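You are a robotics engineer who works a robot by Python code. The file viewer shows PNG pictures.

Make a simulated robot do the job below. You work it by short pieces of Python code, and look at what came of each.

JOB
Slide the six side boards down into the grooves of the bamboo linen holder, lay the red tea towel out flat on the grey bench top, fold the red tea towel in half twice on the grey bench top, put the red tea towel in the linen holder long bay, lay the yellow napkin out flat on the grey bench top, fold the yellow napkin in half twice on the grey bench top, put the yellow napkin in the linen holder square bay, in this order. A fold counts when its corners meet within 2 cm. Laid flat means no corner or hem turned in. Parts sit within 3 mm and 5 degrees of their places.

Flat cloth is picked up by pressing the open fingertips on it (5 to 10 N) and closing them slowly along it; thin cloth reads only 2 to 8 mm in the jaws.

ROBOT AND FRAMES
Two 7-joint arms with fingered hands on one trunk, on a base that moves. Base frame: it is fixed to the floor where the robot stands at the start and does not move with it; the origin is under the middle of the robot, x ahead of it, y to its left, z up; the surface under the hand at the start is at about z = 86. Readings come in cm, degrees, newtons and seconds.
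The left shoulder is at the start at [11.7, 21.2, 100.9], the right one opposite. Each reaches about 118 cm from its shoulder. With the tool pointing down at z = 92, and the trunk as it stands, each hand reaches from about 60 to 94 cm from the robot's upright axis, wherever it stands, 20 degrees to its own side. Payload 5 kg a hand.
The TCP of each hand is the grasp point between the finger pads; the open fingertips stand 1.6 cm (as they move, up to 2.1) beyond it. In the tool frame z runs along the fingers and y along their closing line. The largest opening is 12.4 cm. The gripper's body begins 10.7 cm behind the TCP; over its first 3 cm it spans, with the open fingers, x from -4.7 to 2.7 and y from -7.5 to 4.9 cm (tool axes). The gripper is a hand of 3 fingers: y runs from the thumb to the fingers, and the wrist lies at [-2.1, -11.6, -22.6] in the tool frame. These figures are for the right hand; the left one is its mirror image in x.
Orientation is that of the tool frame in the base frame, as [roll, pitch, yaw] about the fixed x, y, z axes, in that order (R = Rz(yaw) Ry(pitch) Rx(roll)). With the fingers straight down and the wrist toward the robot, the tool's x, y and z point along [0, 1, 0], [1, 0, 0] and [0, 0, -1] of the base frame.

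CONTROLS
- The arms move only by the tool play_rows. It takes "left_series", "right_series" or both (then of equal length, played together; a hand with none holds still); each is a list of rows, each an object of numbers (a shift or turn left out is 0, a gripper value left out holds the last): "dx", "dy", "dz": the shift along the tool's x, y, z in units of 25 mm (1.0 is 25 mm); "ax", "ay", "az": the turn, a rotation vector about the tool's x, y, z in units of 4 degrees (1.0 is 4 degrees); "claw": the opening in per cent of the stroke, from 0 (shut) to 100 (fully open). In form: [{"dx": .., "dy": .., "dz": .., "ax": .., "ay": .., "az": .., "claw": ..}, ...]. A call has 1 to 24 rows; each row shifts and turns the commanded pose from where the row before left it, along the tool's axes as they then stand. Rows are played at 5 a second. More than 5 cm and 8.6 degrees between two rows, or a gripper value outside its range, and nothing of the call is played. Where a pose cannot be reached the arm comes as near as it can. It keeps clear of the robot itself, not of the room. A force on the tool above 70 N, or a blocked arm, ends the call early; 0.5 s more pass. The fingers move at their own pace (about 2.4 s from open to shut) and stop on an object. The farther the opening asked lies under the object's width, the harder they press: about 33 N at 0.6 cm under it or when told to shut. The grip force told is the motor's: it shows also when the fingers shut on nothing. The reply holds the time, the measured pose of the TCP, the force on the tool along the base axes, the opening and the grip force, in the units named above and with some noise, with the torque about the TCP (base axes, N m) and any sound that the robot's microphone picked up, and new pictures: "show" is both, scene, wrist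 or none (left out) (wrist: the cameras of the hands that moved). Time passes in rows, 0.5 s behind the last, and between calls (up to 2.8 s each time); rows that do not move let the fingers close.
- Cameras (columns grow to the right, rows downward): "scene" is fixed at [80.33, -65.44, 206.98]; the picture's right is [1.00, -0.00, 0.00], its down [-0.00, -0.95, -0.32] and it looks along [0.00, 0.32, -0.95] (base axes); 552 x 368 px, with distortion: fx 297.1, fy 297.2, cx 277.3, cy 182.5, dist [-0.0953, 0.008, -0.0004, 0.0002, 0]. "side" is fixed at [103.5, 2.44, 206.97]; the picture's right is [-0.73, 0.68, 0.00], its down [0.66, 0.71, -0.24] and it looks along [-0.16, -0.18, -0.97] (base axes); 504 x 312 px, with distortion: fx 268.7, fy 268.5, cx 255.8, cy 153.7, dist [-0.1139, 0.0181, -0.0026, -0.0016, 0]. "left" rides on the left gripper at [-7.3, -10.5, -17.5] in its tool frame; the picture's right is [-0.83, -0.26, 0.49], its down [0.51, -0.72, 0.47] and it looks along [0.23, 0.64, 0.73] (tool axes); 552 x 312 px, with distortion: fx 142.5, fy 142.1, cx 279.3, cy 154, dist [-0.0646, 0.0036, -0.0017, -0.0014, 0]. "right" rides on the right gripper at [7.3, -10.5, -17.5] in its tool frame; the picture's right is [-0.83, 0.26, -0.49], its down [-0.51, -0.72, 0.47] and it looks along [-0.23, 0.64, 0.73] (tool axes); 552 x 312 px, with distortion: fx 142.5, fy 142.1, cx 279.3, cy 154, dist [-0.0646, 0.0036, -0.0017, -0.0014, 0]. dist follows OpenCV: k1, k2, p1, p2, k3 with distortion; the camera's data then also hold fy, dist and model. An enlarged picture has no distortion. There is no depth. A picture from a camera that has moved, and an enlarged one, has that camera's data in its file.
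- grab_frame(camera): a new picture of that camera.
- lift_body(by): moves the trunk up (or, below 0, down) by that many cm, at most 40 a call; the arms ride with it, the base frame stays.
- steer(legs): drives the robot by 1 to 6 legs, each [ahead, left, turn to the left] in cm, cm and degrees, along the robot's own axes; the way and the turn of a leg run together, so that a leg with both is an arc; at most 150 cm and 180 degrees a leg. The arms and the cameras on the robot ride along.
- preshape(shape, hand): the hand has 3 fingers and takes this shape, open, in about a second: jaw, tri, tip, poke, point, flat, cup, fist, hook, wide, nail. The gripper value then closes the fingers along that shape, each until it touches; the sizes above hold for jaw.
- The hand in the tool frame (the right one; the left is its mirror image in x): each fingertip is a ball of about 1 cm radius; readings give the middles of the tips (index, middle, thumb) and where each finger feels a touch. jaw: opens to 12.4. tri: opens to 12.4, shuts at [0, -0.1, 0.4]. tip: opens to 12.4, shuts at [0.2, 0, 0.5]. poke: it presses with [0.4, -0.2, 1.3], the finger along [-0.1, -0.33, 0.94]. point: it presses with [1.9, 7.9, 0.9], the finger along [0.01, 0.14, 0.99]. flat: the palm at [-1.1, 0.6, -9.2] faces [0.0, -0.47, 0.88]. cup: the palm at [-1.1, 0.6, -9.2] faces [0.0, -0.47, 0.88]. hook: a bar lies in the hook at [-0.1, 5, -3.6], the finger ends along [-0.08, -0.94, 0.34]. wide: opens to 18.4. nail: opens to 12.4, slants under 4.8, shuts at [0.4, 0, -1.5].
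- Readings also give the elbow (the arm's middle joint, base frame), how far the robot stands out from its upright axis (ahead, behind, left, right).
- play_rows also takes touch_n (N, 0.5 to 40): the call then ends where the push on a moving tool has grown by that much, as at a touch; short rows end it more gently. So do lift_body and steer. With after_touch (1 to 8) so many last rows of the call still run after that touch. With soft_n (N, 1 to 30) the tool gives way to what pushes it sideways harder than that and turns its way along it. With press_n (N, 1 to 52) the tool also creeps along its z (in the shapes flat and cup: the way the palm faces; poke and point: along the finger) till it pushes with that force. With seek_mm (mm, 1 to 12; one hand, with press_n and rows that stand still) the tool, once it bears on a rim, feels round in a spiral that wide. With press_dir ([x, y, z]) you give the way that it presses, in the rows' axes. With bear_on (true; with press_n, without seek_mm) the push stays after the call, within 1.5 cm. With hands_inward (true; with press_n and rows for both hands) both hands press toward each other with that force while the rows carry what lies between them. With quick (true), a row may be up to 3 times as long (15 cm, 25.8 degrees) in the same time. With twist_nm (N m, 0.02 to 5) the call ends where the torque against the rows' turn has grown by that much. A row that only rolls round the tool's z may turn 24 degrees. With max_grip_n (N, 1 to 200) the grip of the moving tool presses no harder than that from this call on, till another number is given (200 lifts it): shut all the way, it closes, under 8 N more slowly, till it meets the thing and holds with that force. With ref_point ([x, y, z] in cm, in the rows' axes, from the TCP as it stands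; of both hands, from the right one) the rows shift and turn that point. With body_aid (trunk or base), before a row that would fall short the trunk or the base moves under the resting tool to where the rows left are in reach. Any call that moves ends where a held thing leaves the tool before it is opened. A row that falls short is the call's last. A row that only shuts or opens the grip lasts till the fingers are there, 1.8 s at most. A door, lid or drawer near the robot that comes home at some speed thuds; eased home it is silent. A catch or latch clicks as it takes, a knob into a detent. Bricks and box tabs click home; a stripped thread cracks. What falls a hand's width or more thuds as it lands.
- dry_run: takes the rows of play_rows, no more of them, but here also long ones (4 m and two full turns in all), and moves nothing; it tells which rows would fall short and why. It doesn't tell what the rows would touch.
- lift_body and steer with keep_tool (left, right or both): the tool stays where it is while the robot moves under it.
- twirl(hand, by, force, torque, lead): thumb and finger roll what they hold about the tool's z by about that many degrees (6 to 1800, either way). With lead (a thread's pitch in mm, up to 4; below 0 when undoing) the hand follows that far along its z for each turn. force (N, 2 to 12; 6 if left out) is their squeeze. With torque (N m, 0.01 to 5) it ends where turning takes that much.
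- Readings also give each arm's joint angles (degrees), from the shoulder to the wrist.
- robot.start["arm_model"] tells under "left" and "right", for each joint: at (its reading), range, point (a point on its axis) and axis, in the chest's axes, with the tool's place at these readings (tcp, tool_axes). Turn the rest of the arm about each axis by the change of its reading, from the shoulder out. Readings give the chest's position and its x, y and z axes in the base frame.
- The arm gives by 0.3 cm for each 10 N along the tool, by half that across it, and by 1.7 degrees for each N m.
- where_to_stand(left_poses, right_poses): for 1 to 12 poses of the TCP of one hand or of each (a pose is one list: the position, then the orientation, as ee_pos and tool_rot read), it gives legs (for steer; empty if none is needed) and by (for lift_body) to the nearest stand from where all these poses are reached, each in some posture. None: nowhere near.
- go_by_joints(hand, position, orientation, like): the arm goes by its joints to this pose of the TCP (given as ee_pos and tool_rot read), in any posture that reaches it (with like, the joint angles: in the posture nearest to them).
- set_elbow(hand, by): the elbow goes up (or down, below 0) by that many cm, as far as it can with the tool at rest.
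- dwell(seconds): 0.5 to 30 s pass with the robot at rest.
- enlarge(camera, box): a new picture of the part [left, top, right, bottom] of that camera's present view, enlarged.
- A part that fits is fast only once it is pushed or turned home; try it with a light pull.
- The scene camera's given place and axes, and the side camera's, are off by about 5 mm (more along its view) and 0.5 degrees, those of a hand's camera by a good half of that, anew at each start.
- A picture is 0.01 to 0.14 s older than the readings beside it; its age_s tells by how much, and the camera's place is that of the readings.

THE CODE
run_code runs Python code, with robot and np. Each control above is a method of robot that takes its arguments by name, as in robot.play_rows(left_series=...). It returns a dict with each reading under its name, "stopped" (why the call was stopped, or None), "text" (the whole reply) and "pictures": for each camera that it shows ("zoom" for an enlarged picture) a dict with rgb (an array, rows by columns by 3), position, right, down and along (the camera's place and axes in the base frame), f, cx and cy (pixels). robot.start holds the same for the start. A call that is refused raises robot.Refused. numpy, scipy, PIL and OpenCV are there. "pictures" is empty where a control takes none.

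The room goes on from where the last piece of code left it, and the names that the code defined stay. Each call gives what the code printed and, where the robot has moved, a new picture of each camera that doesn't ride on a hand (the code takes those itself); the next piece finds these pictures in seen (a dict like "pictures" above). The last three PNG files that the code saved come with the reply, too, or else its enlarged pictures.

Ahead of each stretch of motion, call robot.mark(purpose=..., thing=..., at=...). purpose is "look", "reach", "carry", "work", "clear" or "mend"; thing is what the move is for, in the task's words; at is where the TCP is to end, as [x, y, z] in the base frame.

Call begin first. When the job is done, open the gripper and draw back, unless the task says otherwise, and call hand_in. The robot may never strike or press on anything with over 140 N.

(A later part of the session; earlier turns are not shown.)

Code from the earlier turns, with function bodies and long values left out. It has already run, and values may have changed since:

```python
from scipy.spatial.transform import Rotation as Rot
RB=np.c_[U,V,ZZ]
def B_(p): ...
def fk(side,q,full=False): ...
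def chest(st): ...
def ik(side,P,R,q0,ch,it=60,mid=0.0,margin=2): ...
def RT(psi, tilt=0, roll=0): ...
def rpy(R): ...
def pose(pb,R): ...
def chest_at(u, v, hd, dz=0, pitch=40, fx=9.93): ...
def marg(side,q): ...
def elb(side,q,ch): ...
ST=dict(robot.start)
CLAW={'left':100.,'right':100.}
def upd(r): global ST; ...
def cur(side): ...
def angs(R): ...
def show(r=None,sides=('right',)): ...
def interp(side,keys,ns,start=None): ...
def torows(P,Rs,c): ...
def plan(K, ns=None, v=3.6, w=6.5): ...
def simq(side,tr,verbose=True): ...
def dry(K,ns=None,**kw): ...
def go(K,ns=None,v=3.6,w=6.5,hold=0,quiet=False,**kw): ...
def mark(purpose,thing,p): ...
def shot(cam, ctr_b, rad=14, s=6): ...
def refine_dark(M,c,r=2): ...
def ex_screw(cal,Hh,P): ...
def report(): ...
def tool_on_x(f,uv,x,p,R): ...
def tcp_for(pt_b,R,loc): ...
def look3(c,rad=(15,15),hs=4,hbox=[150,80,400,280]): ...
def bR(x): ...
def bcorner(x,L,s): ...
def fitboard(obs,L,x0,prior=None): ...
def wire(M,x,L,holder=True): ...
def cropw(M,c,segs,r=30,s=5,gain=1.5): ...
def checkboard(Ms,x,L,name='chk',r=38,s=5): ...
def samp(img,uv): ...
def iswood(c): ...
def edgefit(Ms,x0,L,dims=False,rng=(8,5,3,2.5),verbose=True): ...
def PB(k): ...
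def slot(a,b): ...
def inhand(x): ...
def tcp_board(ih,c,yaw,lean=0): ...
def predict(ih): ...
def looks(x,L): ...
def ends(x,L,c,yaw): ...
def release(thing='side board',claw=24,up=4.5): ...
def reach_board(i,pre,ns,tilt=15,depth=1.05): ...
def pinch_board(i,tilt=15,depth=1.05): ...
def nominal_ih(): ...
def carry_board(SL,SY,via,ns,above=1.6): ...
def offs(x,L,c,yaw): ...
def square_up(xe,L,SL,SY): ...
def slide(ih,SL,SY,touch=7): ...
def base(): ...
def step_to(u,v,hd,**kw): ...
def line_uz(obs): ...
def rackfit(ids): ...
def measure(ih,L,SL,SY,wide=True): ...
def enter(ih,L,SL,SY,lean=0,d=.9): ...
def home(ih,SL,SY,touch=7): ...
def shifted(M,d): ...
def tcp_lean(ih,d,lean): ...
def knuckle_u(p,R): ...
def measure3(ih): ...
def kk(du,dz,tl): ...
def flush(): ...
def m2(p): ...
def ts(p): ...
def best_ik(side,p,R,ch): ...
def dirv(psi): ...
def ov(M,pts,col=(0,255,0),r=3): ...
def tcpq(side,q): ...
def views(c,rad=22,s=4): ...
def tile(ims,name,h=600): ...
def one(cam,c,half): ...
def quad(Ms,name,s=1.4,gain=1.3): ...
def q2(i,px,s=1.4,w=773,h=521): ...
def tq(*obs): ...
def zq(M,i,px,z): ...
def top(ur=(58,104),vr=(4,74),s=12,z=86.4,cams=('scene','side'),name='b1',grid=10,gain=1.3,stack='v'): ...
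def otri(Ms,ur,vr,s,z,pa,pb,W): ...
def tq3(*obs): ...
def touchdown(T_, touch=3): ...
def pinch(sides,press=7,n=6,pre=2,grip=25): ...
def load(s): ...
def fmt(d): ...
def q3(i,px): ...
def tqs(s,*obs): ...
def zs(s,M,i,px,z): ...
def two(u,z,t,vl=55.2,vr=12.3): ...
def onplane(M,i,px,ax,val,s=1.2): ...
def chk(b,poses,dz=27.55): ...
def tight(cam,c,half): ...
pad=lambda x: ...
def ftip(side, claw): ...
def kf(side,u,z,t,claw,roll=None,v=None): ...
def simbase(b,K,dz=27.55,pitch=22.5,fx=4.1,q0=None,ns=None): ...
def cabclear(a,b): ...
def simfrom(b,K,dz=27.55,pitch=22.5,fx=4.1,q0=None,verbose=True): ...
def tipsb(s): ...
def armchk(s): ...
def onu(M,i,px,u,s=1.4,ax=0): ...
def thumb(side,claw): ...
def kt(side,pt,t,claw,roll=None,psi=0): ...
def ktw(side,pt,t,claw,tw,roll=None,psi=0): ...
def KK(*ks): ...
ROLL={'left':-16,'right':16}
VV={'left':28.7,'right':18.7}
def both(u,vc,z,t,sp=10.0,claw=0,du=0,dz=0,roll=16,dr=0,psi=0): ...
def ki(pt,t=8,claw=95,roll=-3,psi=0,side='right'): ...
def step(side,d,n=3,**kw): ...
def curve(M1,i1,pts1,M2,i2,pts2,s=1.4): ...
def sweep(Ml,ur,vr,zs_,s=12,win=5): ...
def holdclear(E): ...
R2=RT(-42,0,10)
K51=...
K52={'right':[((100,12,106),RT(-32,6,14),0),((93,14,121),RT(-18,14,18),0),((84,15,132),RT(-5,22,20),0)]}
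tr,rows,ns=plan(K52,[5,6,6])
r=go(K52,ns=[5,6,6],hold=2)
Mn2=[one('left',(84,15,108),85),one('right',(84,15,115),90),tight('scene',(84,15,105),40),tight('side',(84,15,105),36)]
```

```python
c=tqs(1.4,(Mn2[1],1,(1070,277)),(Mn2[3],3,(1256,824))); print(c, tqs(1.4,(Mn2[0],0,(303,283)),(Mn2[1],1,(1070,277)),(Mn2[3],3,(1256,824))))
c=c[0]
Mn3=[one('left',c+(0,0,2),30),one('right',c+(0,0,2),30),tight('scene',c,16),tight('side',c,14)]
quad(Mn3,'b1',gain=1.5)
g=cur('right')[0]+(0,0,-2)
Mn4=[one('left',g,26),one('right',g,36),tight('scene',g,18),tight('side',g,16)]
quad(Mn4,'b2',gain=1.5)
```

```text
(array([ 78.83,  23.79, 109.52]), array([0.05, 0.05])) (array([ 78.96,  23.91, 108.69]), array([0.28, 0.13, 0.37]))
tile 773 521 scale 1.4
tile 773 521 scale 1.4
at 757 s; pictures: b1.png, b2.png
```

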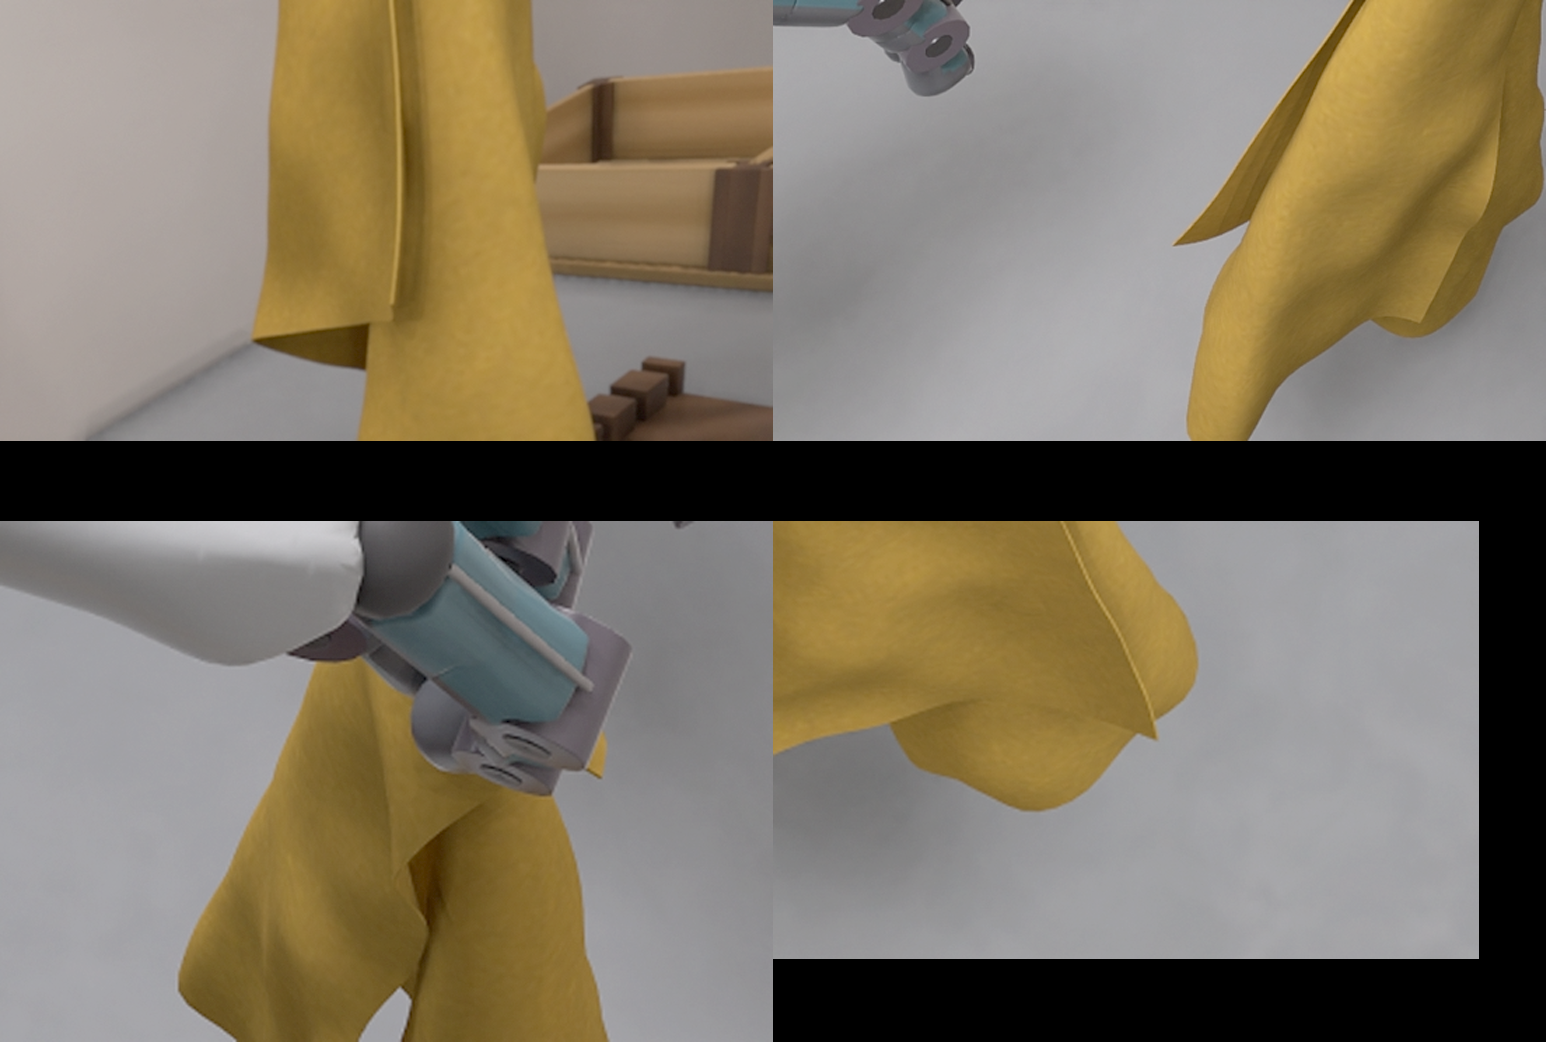

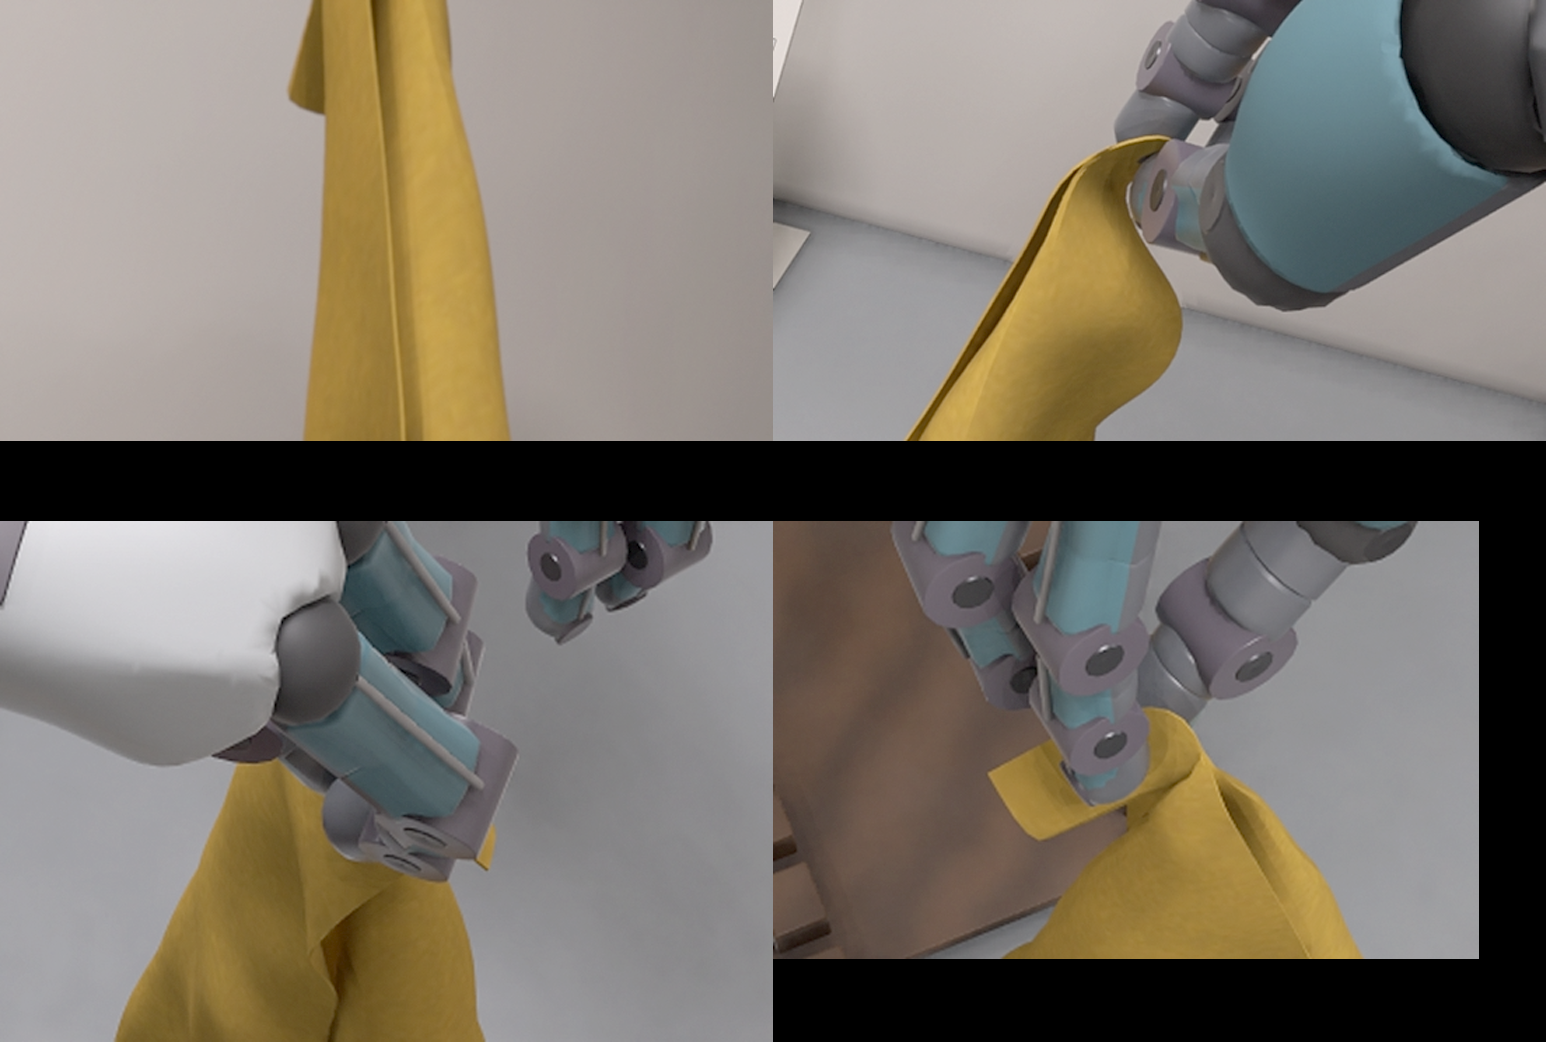

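```python
print('flap a',tqs(1.4,(Mn4[3],3,(988,773)),(Mn4[2],2,(487,868))),tqs(1.4,(Mn4[3],3,(988,773)),(Mn4[0],0,(289,95))))
print('flap b',tqs(1.4,(Mn4[3],3,(1040,840)),(Mn4[0],0,(289,95))),tqs(1.4,(Mn4[3],3,(1040,840)),(Mn4[0],0,(325,115))))
print('C1',tqs(1.4,(Mn3[0],0,(393,320)),(Mn3[1],1,(1173,245)),(Mn3[3],3,(1157,741))))
print('C1 b',tqs(1.4,(Mn3[0],0,(393,305)),(Mn3[1],1,(1173,245)),(Mn3[3],3,(1157,741))))
print('other',tqs(1.4,(Mn3[1],1,(1420,322)),(Mn2[2],2,(309,781))))
print('bottom',tqs(1.4,(Mn2[0],0,(303,338)),(Mn2[2],2,(360,914))),tqs(1.4,(Mn2[0],0,(303,338)),(Mn2[2],2,(388,917))))
print('side fold',tqs(1.4,(Mn3[0],0,(252,341)),(Mn2[3],3,(1090,830))))
print(tipsb('right').round(2))
curve(Mn3[0],0,[(397,250),(398,180),(396,100),(393,10)],Mn3[1],1,[(1173,245),(1215,195),(1265,125),(1310,65),(1355,0)])
```

```text
flap a (array([ 86.88,  13.81, 129.38]), array([0.01, 0.01])) (array([ 87.18,  13.98, 129.09]), array([0.4, 0.4]))
flap b (array([ 86.33,  15.5 , 128.57]), array([0.04, 0.04])) (array([ 85.99,  15.06, 127.78]), array([0.26, 0.26]))
C1 (array([ 78.13,  23.83, 109.44]), array([0.09, 0.15, 0.14]))
C1 b (array([ 78.12,  23.82, 109.76]), array([0.04, 0.07, 0.06]))
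other (array([ 79.8 ,  14.84, 102.46]), array([0.07, 0.07]))
bottom (array([86.54, 12.98, 93.08]), array([2.56, 2.56])) (array([87.62, 13.02, 92.73]), array([1.72, 1.72]))
side fold (array([ 88.03,  19.27, 105.09]), array([0.17, 0.17]))
[[ 84.78  15.59 132.13]
 [ 84.43  13.31 131.41]
 [ 83.25  14.69 131.51]]
(397, 250) [ 78.1   23.51 111.  ] 0.006
(398, 180) [ 78.37  22.95 112.46] 0.006
(396, 100) [ 78.71  22.38 114.11] 0.002
(393, 10) [ 79.06  21.8  115.93] 0.002
at 757 s; pictures: none, as the robot has not moved
```

```python
curve(Mn3[0],0,[(370,322),(340,327),(300,333),(260,340)],Mn3[3],3,[(1157,741),(1135,733),(1100,720),(1040,708),(960,700),(890,722),(790,750),(773,756)])
curve(Mn3[1],1,[(1200,240),(1225,231),(1250,219)],Mn3[3],3,[(1157,741),(1135,733),(1100,720),(1040,708),(960,700),(890,722)])
def Rfrom(y,z):
    z=np.array(z,float); z/=np.linalg.norm(z); y=np.array(y,float); y-=z*(y@z); y/=np.linalg.norm(y); return RB@np.c_[np.cross(y,z),y,z]
h=np.array([0.19,-0.34,0.92]); inw=np.array([0.75,-0.55,-0.36]); n=np.cross(h,inw); print(n)
Rc=Rfrom(n,inw); print(angs(Rc))
Pc=np.array([78.12,23.82,109.6])+2.6*h+1.9*inw-0.5*inw
K53={'left':[((72,32,112),Rot.from_rotvec(Rot.from_matrix(Rc@cur('left')[1].T).as_rotvec()*.6).as_matrix()@cur('left')[1],30),(Pc-6*inw,Rc,25),(Pc,Rc,25)]}
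dry(K53)
```

```text
(370, 322) [ 81.19  20.98 107.61] 0.001
(340, 327) [ 82.73  20.47 107.01] 0.004
(300, 333) [ 84.66  20.16 106.37] 0.016
(260, 340) [ 86.44  20.01 105.85] 0.121
(1200, 240) [ 78.56  23.21 109.33] 0.009
(1225, 231) [ 79.1   22.59 108.89] 0.015
(1250, 219) [ 79.71  22.03 108.43] 0.017
[0.63 0.76 0.15]
[ 50.36   8.69 -68.58]
ns [7 5 3]
left sim: max err 0.00 min margin 5 elbow zmin 84 end q [ 28.  18.  10. 135.  18. -62.  75.] elbow [24.52 28.3  83.8 ]
every row is in reach
left fingertips at the last pose, as now bent (base frame): [[85.9, -6.9, 112.8], [85.8, -5.9, 110.6], [78.7, -10.5, 110.8]]
at 760 s; pictures: scene, side
```

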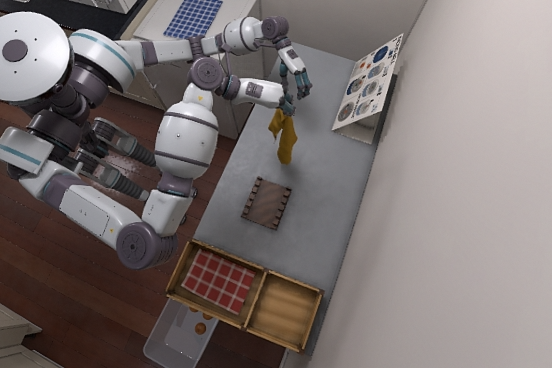

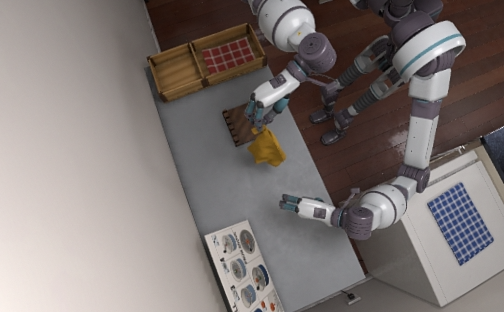

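```python
inw=np.array([0.62,-0.65,-0.43]); C1=np.array([78.12,23.82,109.6])
Rc=RT(39,6,-60); xc,yc,zc=[B_(Rc[:,i]) for i in range(3)]; print(xc,yc,zc)
Pc=C1+2.6*h+2.0*inw-0.5*zc+0.4*xc
def slerp(Ra,Rb,f): return Ra@Rot.from_rotvec(Rot.from_matrix(Ra.T@Rb).as_rotvec()*f).as_matrix()
K53={'left':[((76,33,112.5),slerp(cur('left')[1],Rc,.55),34),(Pc-5.5*zc,Rc,26)]}
simfrom(tuple(np.round(base(),1).tolist()),{'left':K53['left']+[(Pc,Rc,26)]})
tr,rows,ns=plan(K53,[6,6]); print(robot.dry_run(left_series=rows['left'])['text'][:60])
mark('reach','yellow napkin',Pc)
r=go(K53,ns=[6,6]); armchk('left')
Mn3=[one('left',C1+(0,0,2),36),one('right',C1+(0,0,2),30),tight('scene',C1,16),tight('side',C1,14)]
quad(Mn3,'b1',gain=1.5)
```

```text
[-0.24  0.45 -0.86] [0.77 0.63 0.1 ] [ 0.59 -0.64 -0.5 ]
(12.2, -8.7, 1.8) left start [ 80.  38. 106.] err 0.00 marg 10 cab 9 [ 29.  35.   8. 132.  34. -64.  78.] [25. 41. 91.]
every row is in reach
left fingertips at the last pose, as n
  | left joints allow a turn about the tool's z of: [240.0, -100.0]
left t 765.4 p [ 76.07  25.79 113.98] psi/tilt/roll [ 38.99   6.01 -60.04] F [ 0.72 -0.47 -0.4 ] T [-0.01  0.02  0.  ] w 3.18 gf 0.0
   tips [[-0.8, 2.61, 0.48], [1.62, 2.6, 0.5], [-0.05, -2.64, 0.39]] q [30.3, 27.9, 18.4, 134.3, 40.2, -73.3, 67.4] elbow [25.1  36.44 88.02]
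left elbow [25.2 36.5 87.9] wrist [ 53.4  33.8 122. ] cab 14.5
tile 773 521 scale 1.4
at 766 s; pictures: scene, side, b1.png
```

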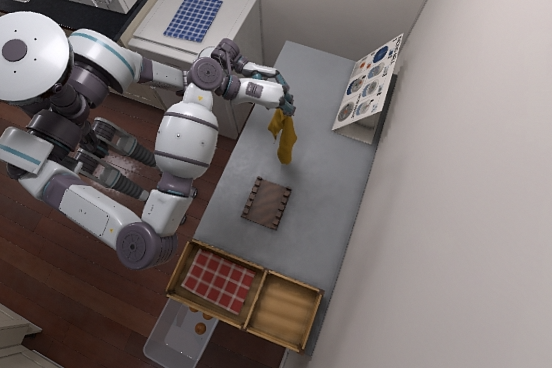

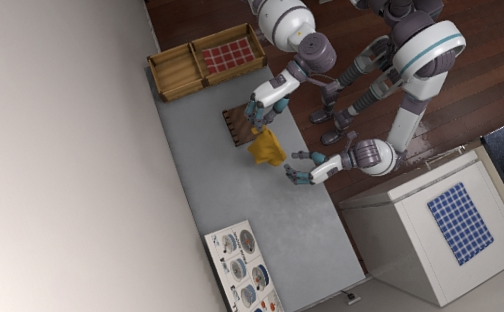

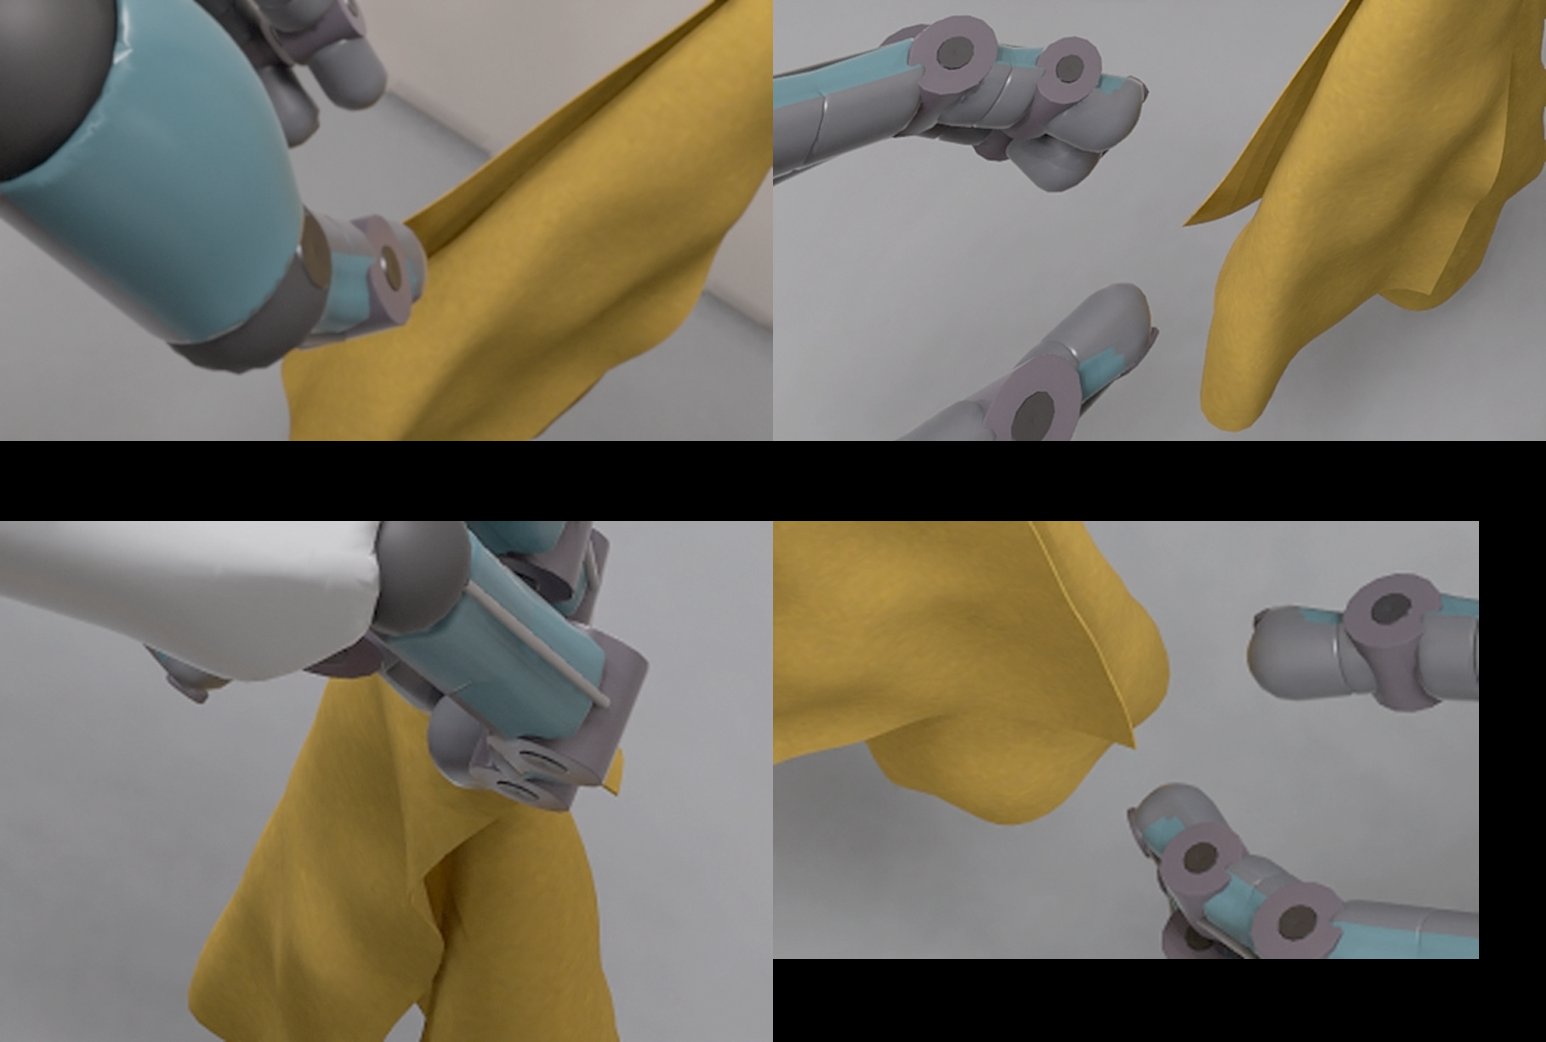

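```python
C1n=tqs(1.4,(Mn3[1],1,(1184,226)),(Mn3[3],3,(1135,749))); print(C1n)
Pc2=Pc+1.2*yc
K54={'left':[(Pc2-2.5*zc,Rc,24),(Pc2,Rc,22),(Pc2+.2*yc,Rc,0)]}
r=go(K54,ns=[3,3,5],hold=2,max_grip_n=15,quiet=True); print(r['stopped'],ST['left_grip_width'],ST['left_finger_force'],ST['left_fingertips'])
Mn3=[one('left',C1+(0,0,2),30),one('right',C1+(0,0,2),24),tight('scene',C1,16),tight('side',C1,12)]
quad(Mn3,'b1',gain=1.5)
```

```text
(array([ 77.86,  23.77, 110.03]), array([0.08, 0.08]))
None 0.0 15.0 [[-0.84, 0.66, 0.58], [1.55, 0.29, 0.37], [-0.08, -0.9, 0.43]]
tile 773 521 scale 1.4
at 774 s; pictures: scene, side, b1.png
```

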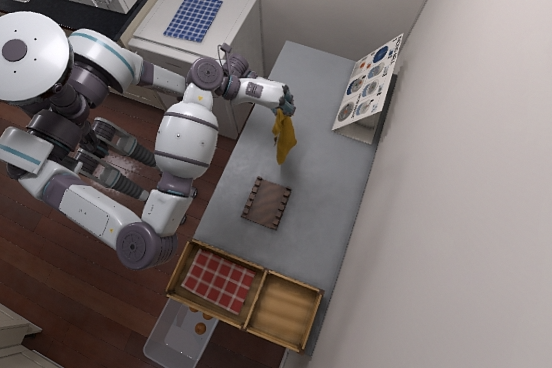

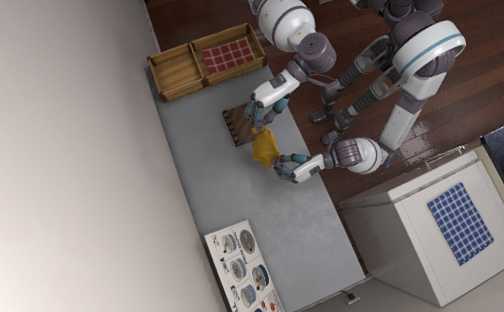

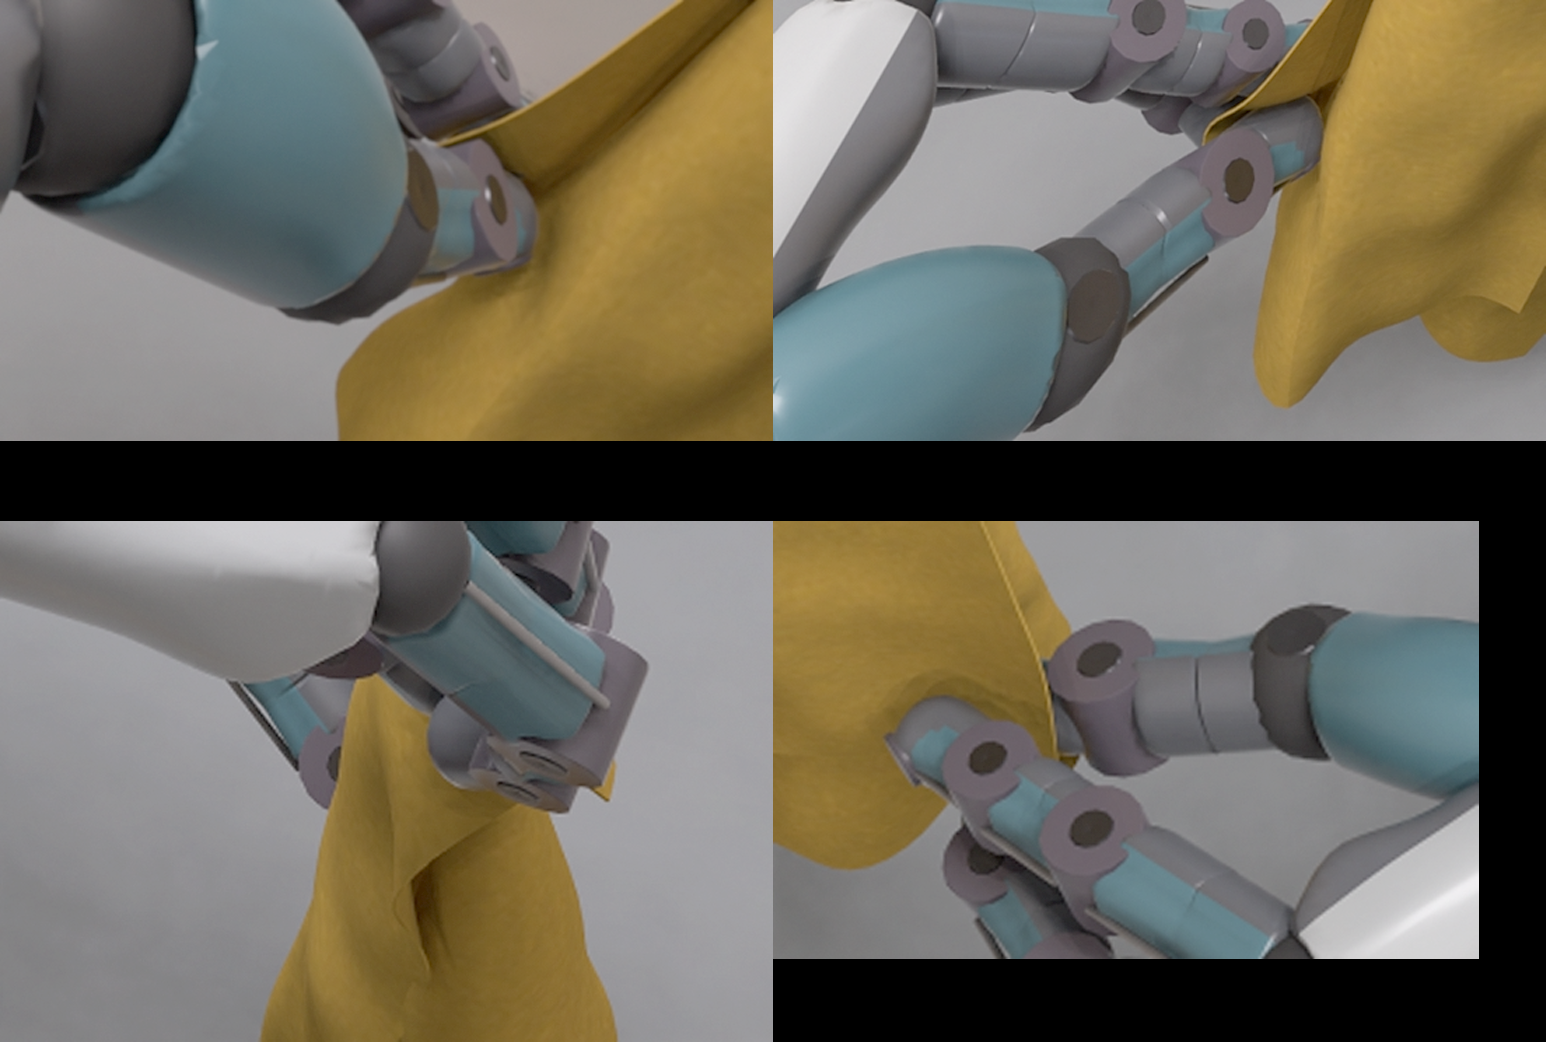

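```python
pl,Rl=cur('left'); pr,Rr=cur('right'); d0=(pl-pr); L0=np.linalg.norm(d0); m0=(pl+pr)/2; print(L0,m0)
m1=np.array([80,23,122.]); Rl1=RT(0,22,-8); Rr1=RT(0,22,4)
K55={'left':[],'right':[]}
for f,L in [(1/3,21.5),(2/3,21.5),(1,22.2)]:
    ang=np.arccos(d0[1]/L0); dd=(np.sin((1-f)*ang)*d0/L0+np.sin(f*ang)*np.array([0,1,0]))/np.sin(ang); m=m0+(m1-m0)*f
    K55['left'].append((m+dd*L/2,slerp(Rl,Rl1,f),0)); K55['right'].append((m-dd*L/2,slerp(Rr,Rr1,f),0))
tr,rows,ns=plan(K55,[4,4,5])
for s in K55: simq(s,tr[s])
print(robot.dry_run(left_series=rows['left'],right_series=rows['right'])['text'][:60])
mark('carry','yellow napkin',(90,11.5,89))
r=go(K55,ns=[4,4,5],hold=2)
print(B_(ST['left_mean force']),B_(ST['right_mean force']))
Mn3=[one('left',(80,20,112),100),one('right',(80,26,112),100),tight('scene',(80,23,112),45),tight('side',(80,23,112),40)]
quad(Mn3,'b1',gain=1.5)
```

```text
22.69866295621838 [ 82.29  18.77 121.52]
left sim: max err 0.00 min margin 14 elbow zmin 87 end q [ 53.  68.  -6. 120.  61. -68.  33.] elbow [ 27.99  57.39 114.71]
right sim: max err 0.00 min margin 21 elbow zmin 134 end q [126.  14. -91. 112.  44. -94.  99.] elbow [ 64.84 -35.91 139.38]
every row is in reach
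left fingertips at the last pose, as n
  | left joints allow a turn about the tool's z of: [200.0, -130.0]
  | right joints allow a turn about the tool's z of: [80.0, -250.0]
left t 779.9 p [ 79.95  34.07 121.97] psi/tilt/roll [ 0.36 21.8  -8.19] F [ 0.29 -0.21 -0.1 ] T [-0.04  0.03 -0.01] w 0.0 gf 14.8
   tips [[-0.94, 0.66, 0.65], [1.65, 0.4, 0.36], [0.12, -0.64, 0.39]] q [52.6, 56.9, 2.1, 120.4, 56.7, -78.1, 27.1] elbow [ 31.89  53.23 107.75]
right t 779.9 p [ 80.13  11.98 122.15] psi/tilt/roll [ 0.11 21.94  4.53] F [-0.13  0.06  0.8 ] T [-0.01 -0.03  0.  ] w 0.0 gf 15.2
   tips [[0.84, 0.77, 0.5], [-1.53, 0.37, 0.29], [-0.14, -0.8, 0.18]] q [115.9, 13.4, -81.0, 111.9, 36.7, -99.8, 91.6] elbow [ 66.   -35.68 131.79]
[-0.26 -0.42  0.07] [-0.16  0.05 -0.49]
tile 773 521 scale 1.4
at 780 s; pictures: scene, side, b1.png
```

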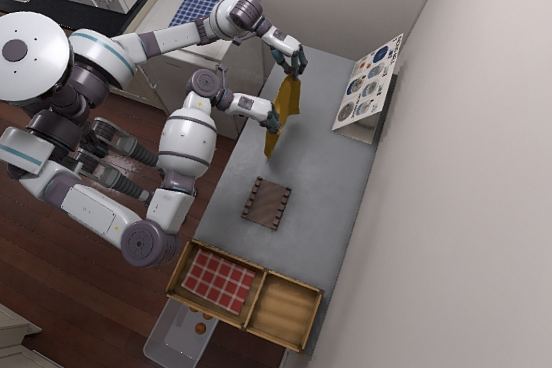

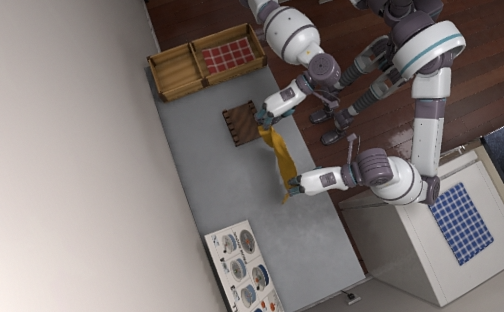

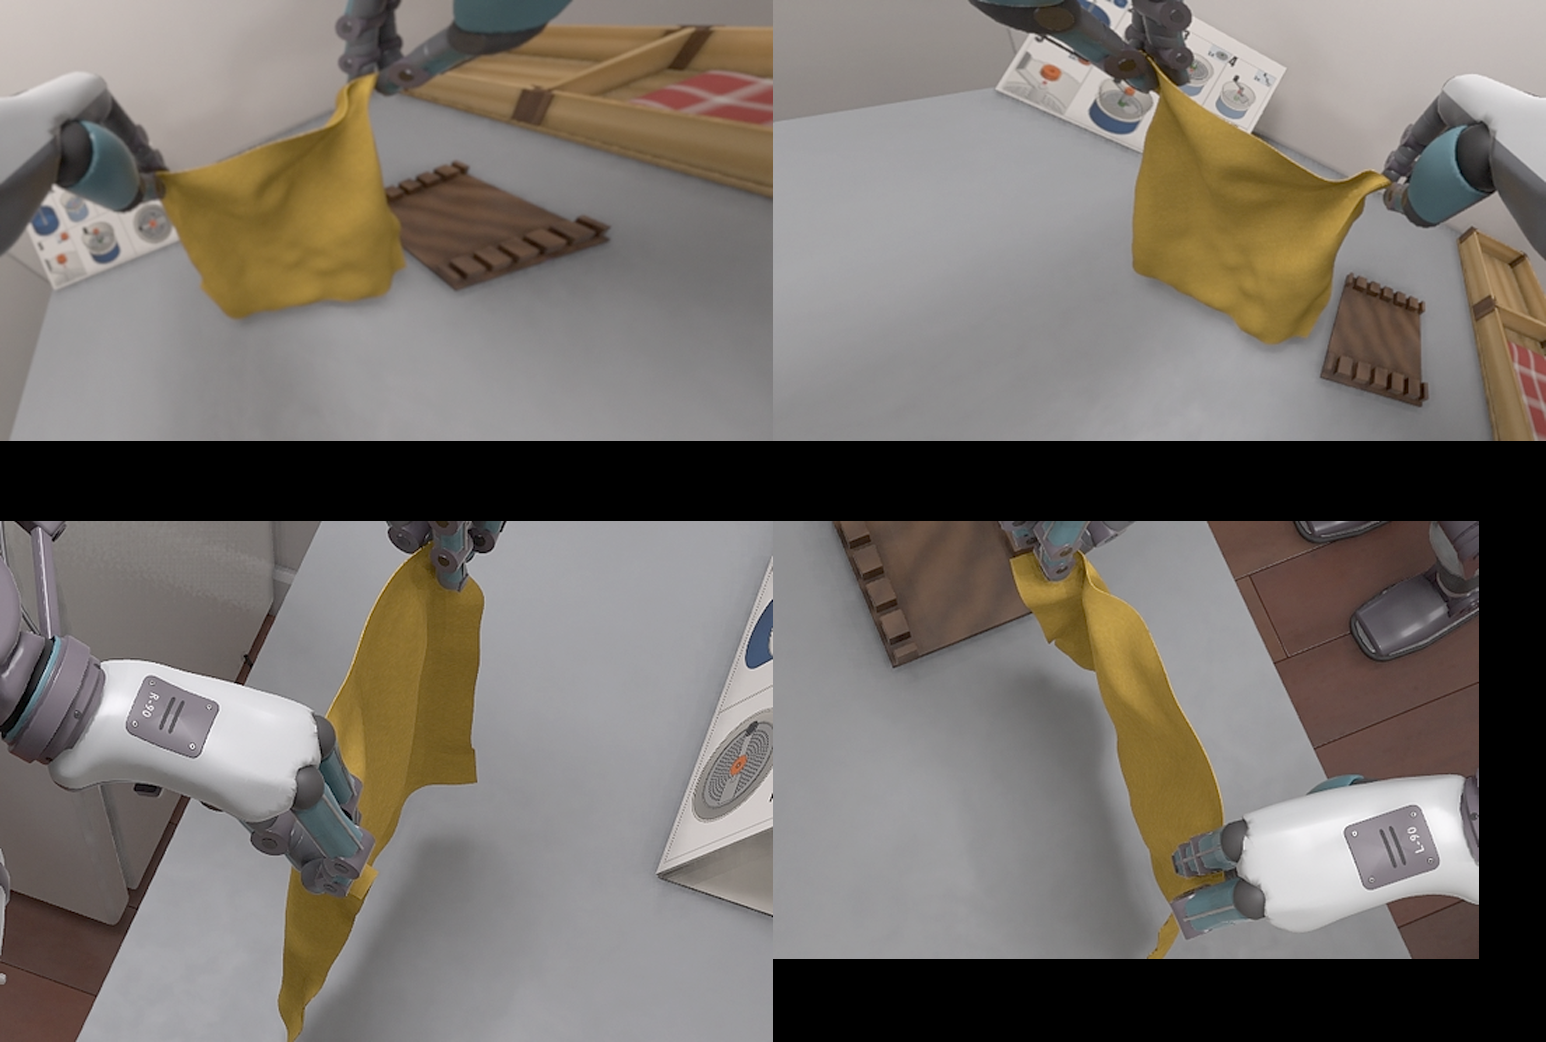

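```python
show(None,('left','right')); print(base(), CLAW, ROLL, VV)
Ms=[one('scene',(80,23,105),60),one('side',(80,23,105),60),robot.grab_frame(camera='left')['pictures']['left'],robot.grab_frame(camera='right')['pictures']['right']]
quad(Ms,'b1')
```

```text
left t 779.9 p [ 79.95  34.07 121.97] psi/tilt/roll [ 0.36 21.8  -8.19] F [ 0.29 -0.21 -0.1 ] T [-0.04  0.03 -0.01] w 0.0 gf 14.8
   tips [[-0.94, 0.66, 0.65], [1.65, 0.4, 0.36], [0.12, -0.64, 0.39]] q [52.6, 56.9, 2.1, 120.4, 56.7, -78.1, 27.1] elbow [ 31.89  53.23 107.75]
right t 779.9 p [ 80.13  11.98 122.15] psi/tilt/roll [ 0.11 21.94  4.53] F [-0.13  0.06  0.8 ] T [-0.01 -0.03  0.  ] w 0.0 gf 15.2
   tips [[0.84, 0.77, 0.5], [-1.53, 0.37, 0.29], [-0.14, -0.8, 0.18]] q [115.9, 13.4, -81.0, 111.9, 36.7, -99.8, 91.6] elbow [ 66.   -35.68 131.79]
[12.15 -8.66  1.8 ] {'left': 0.0, 'right': 0.0} {'left': -16, 'right': 16} {'left': 28.7, 'right': 18.7}
tile 773 521 scale 1.4
at 783 s; pictures: b1.png
```

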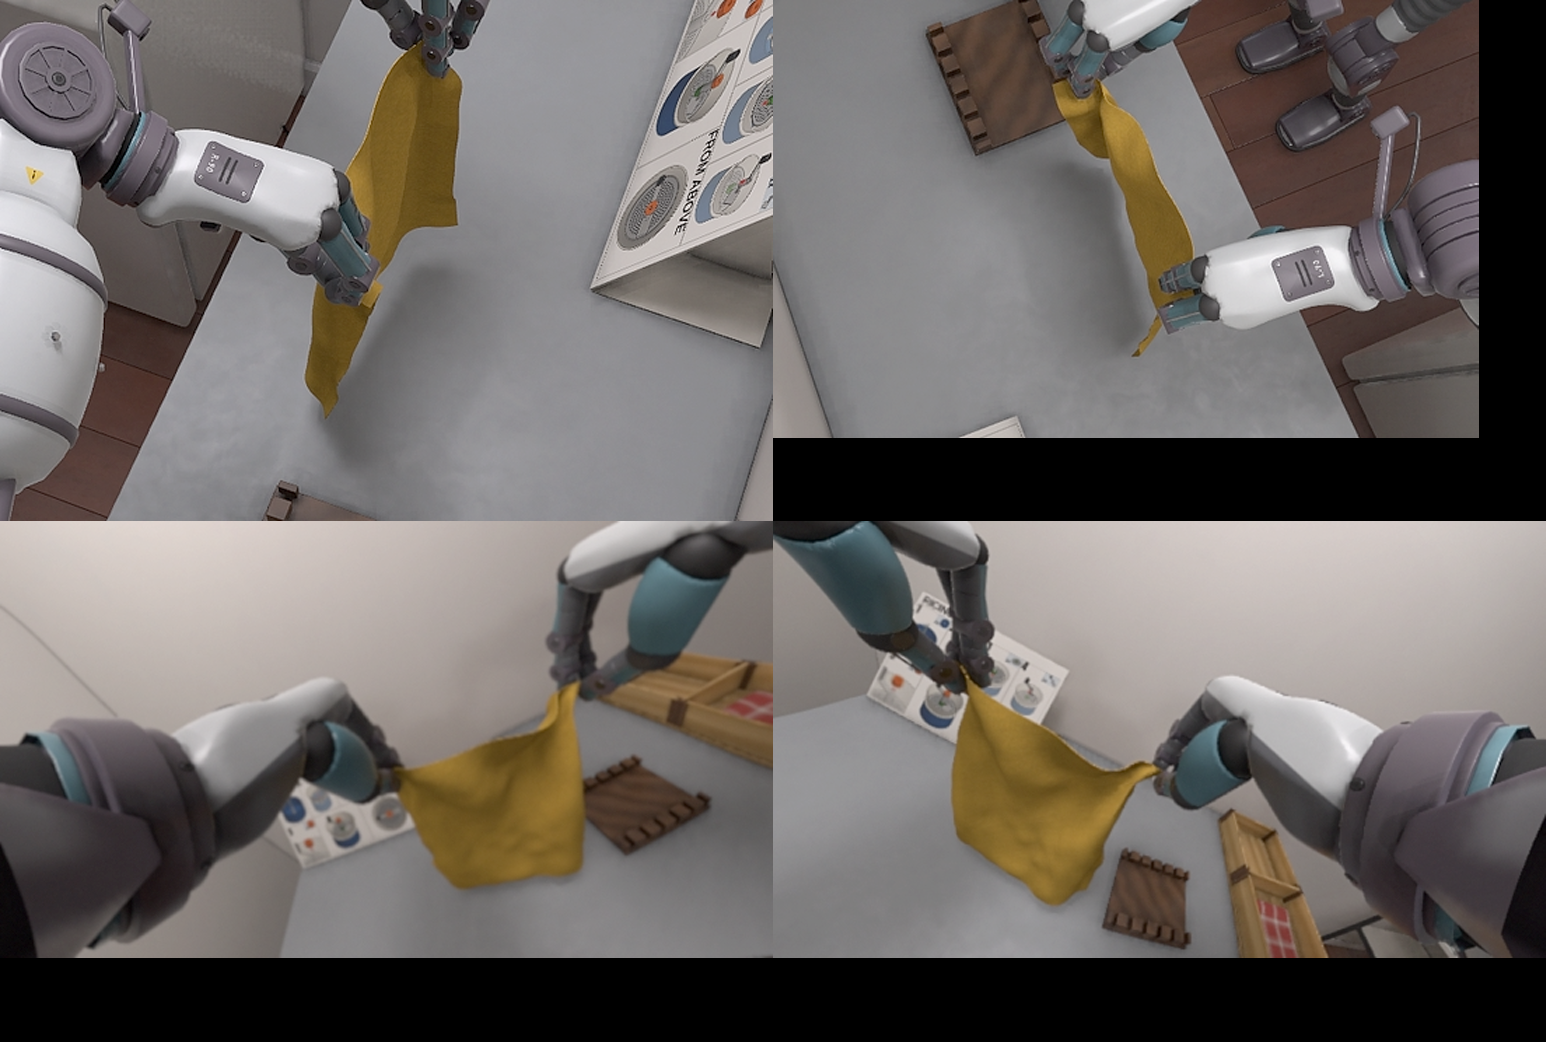

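```python
Ms=[one('scene',(81,11,117),28),one('side',(81,11,117),26),one('scene',(81,34,112),30),one('side',(81,34,115),26)]
quad(Ms,'b1',gain=1.5)
Mh=[one('left',(80,20,108),70),one('right',(80,26,108),70),tight('left',(80,11,119),26),tight('right',(80,35,119),26)]
quad(Mh,'b2',gain=1.5)
```

```text
tile 773 521 scale 1.4
tile 773 521 scale 1.4
at 788 s; pictures: b1.png, b2.png
```

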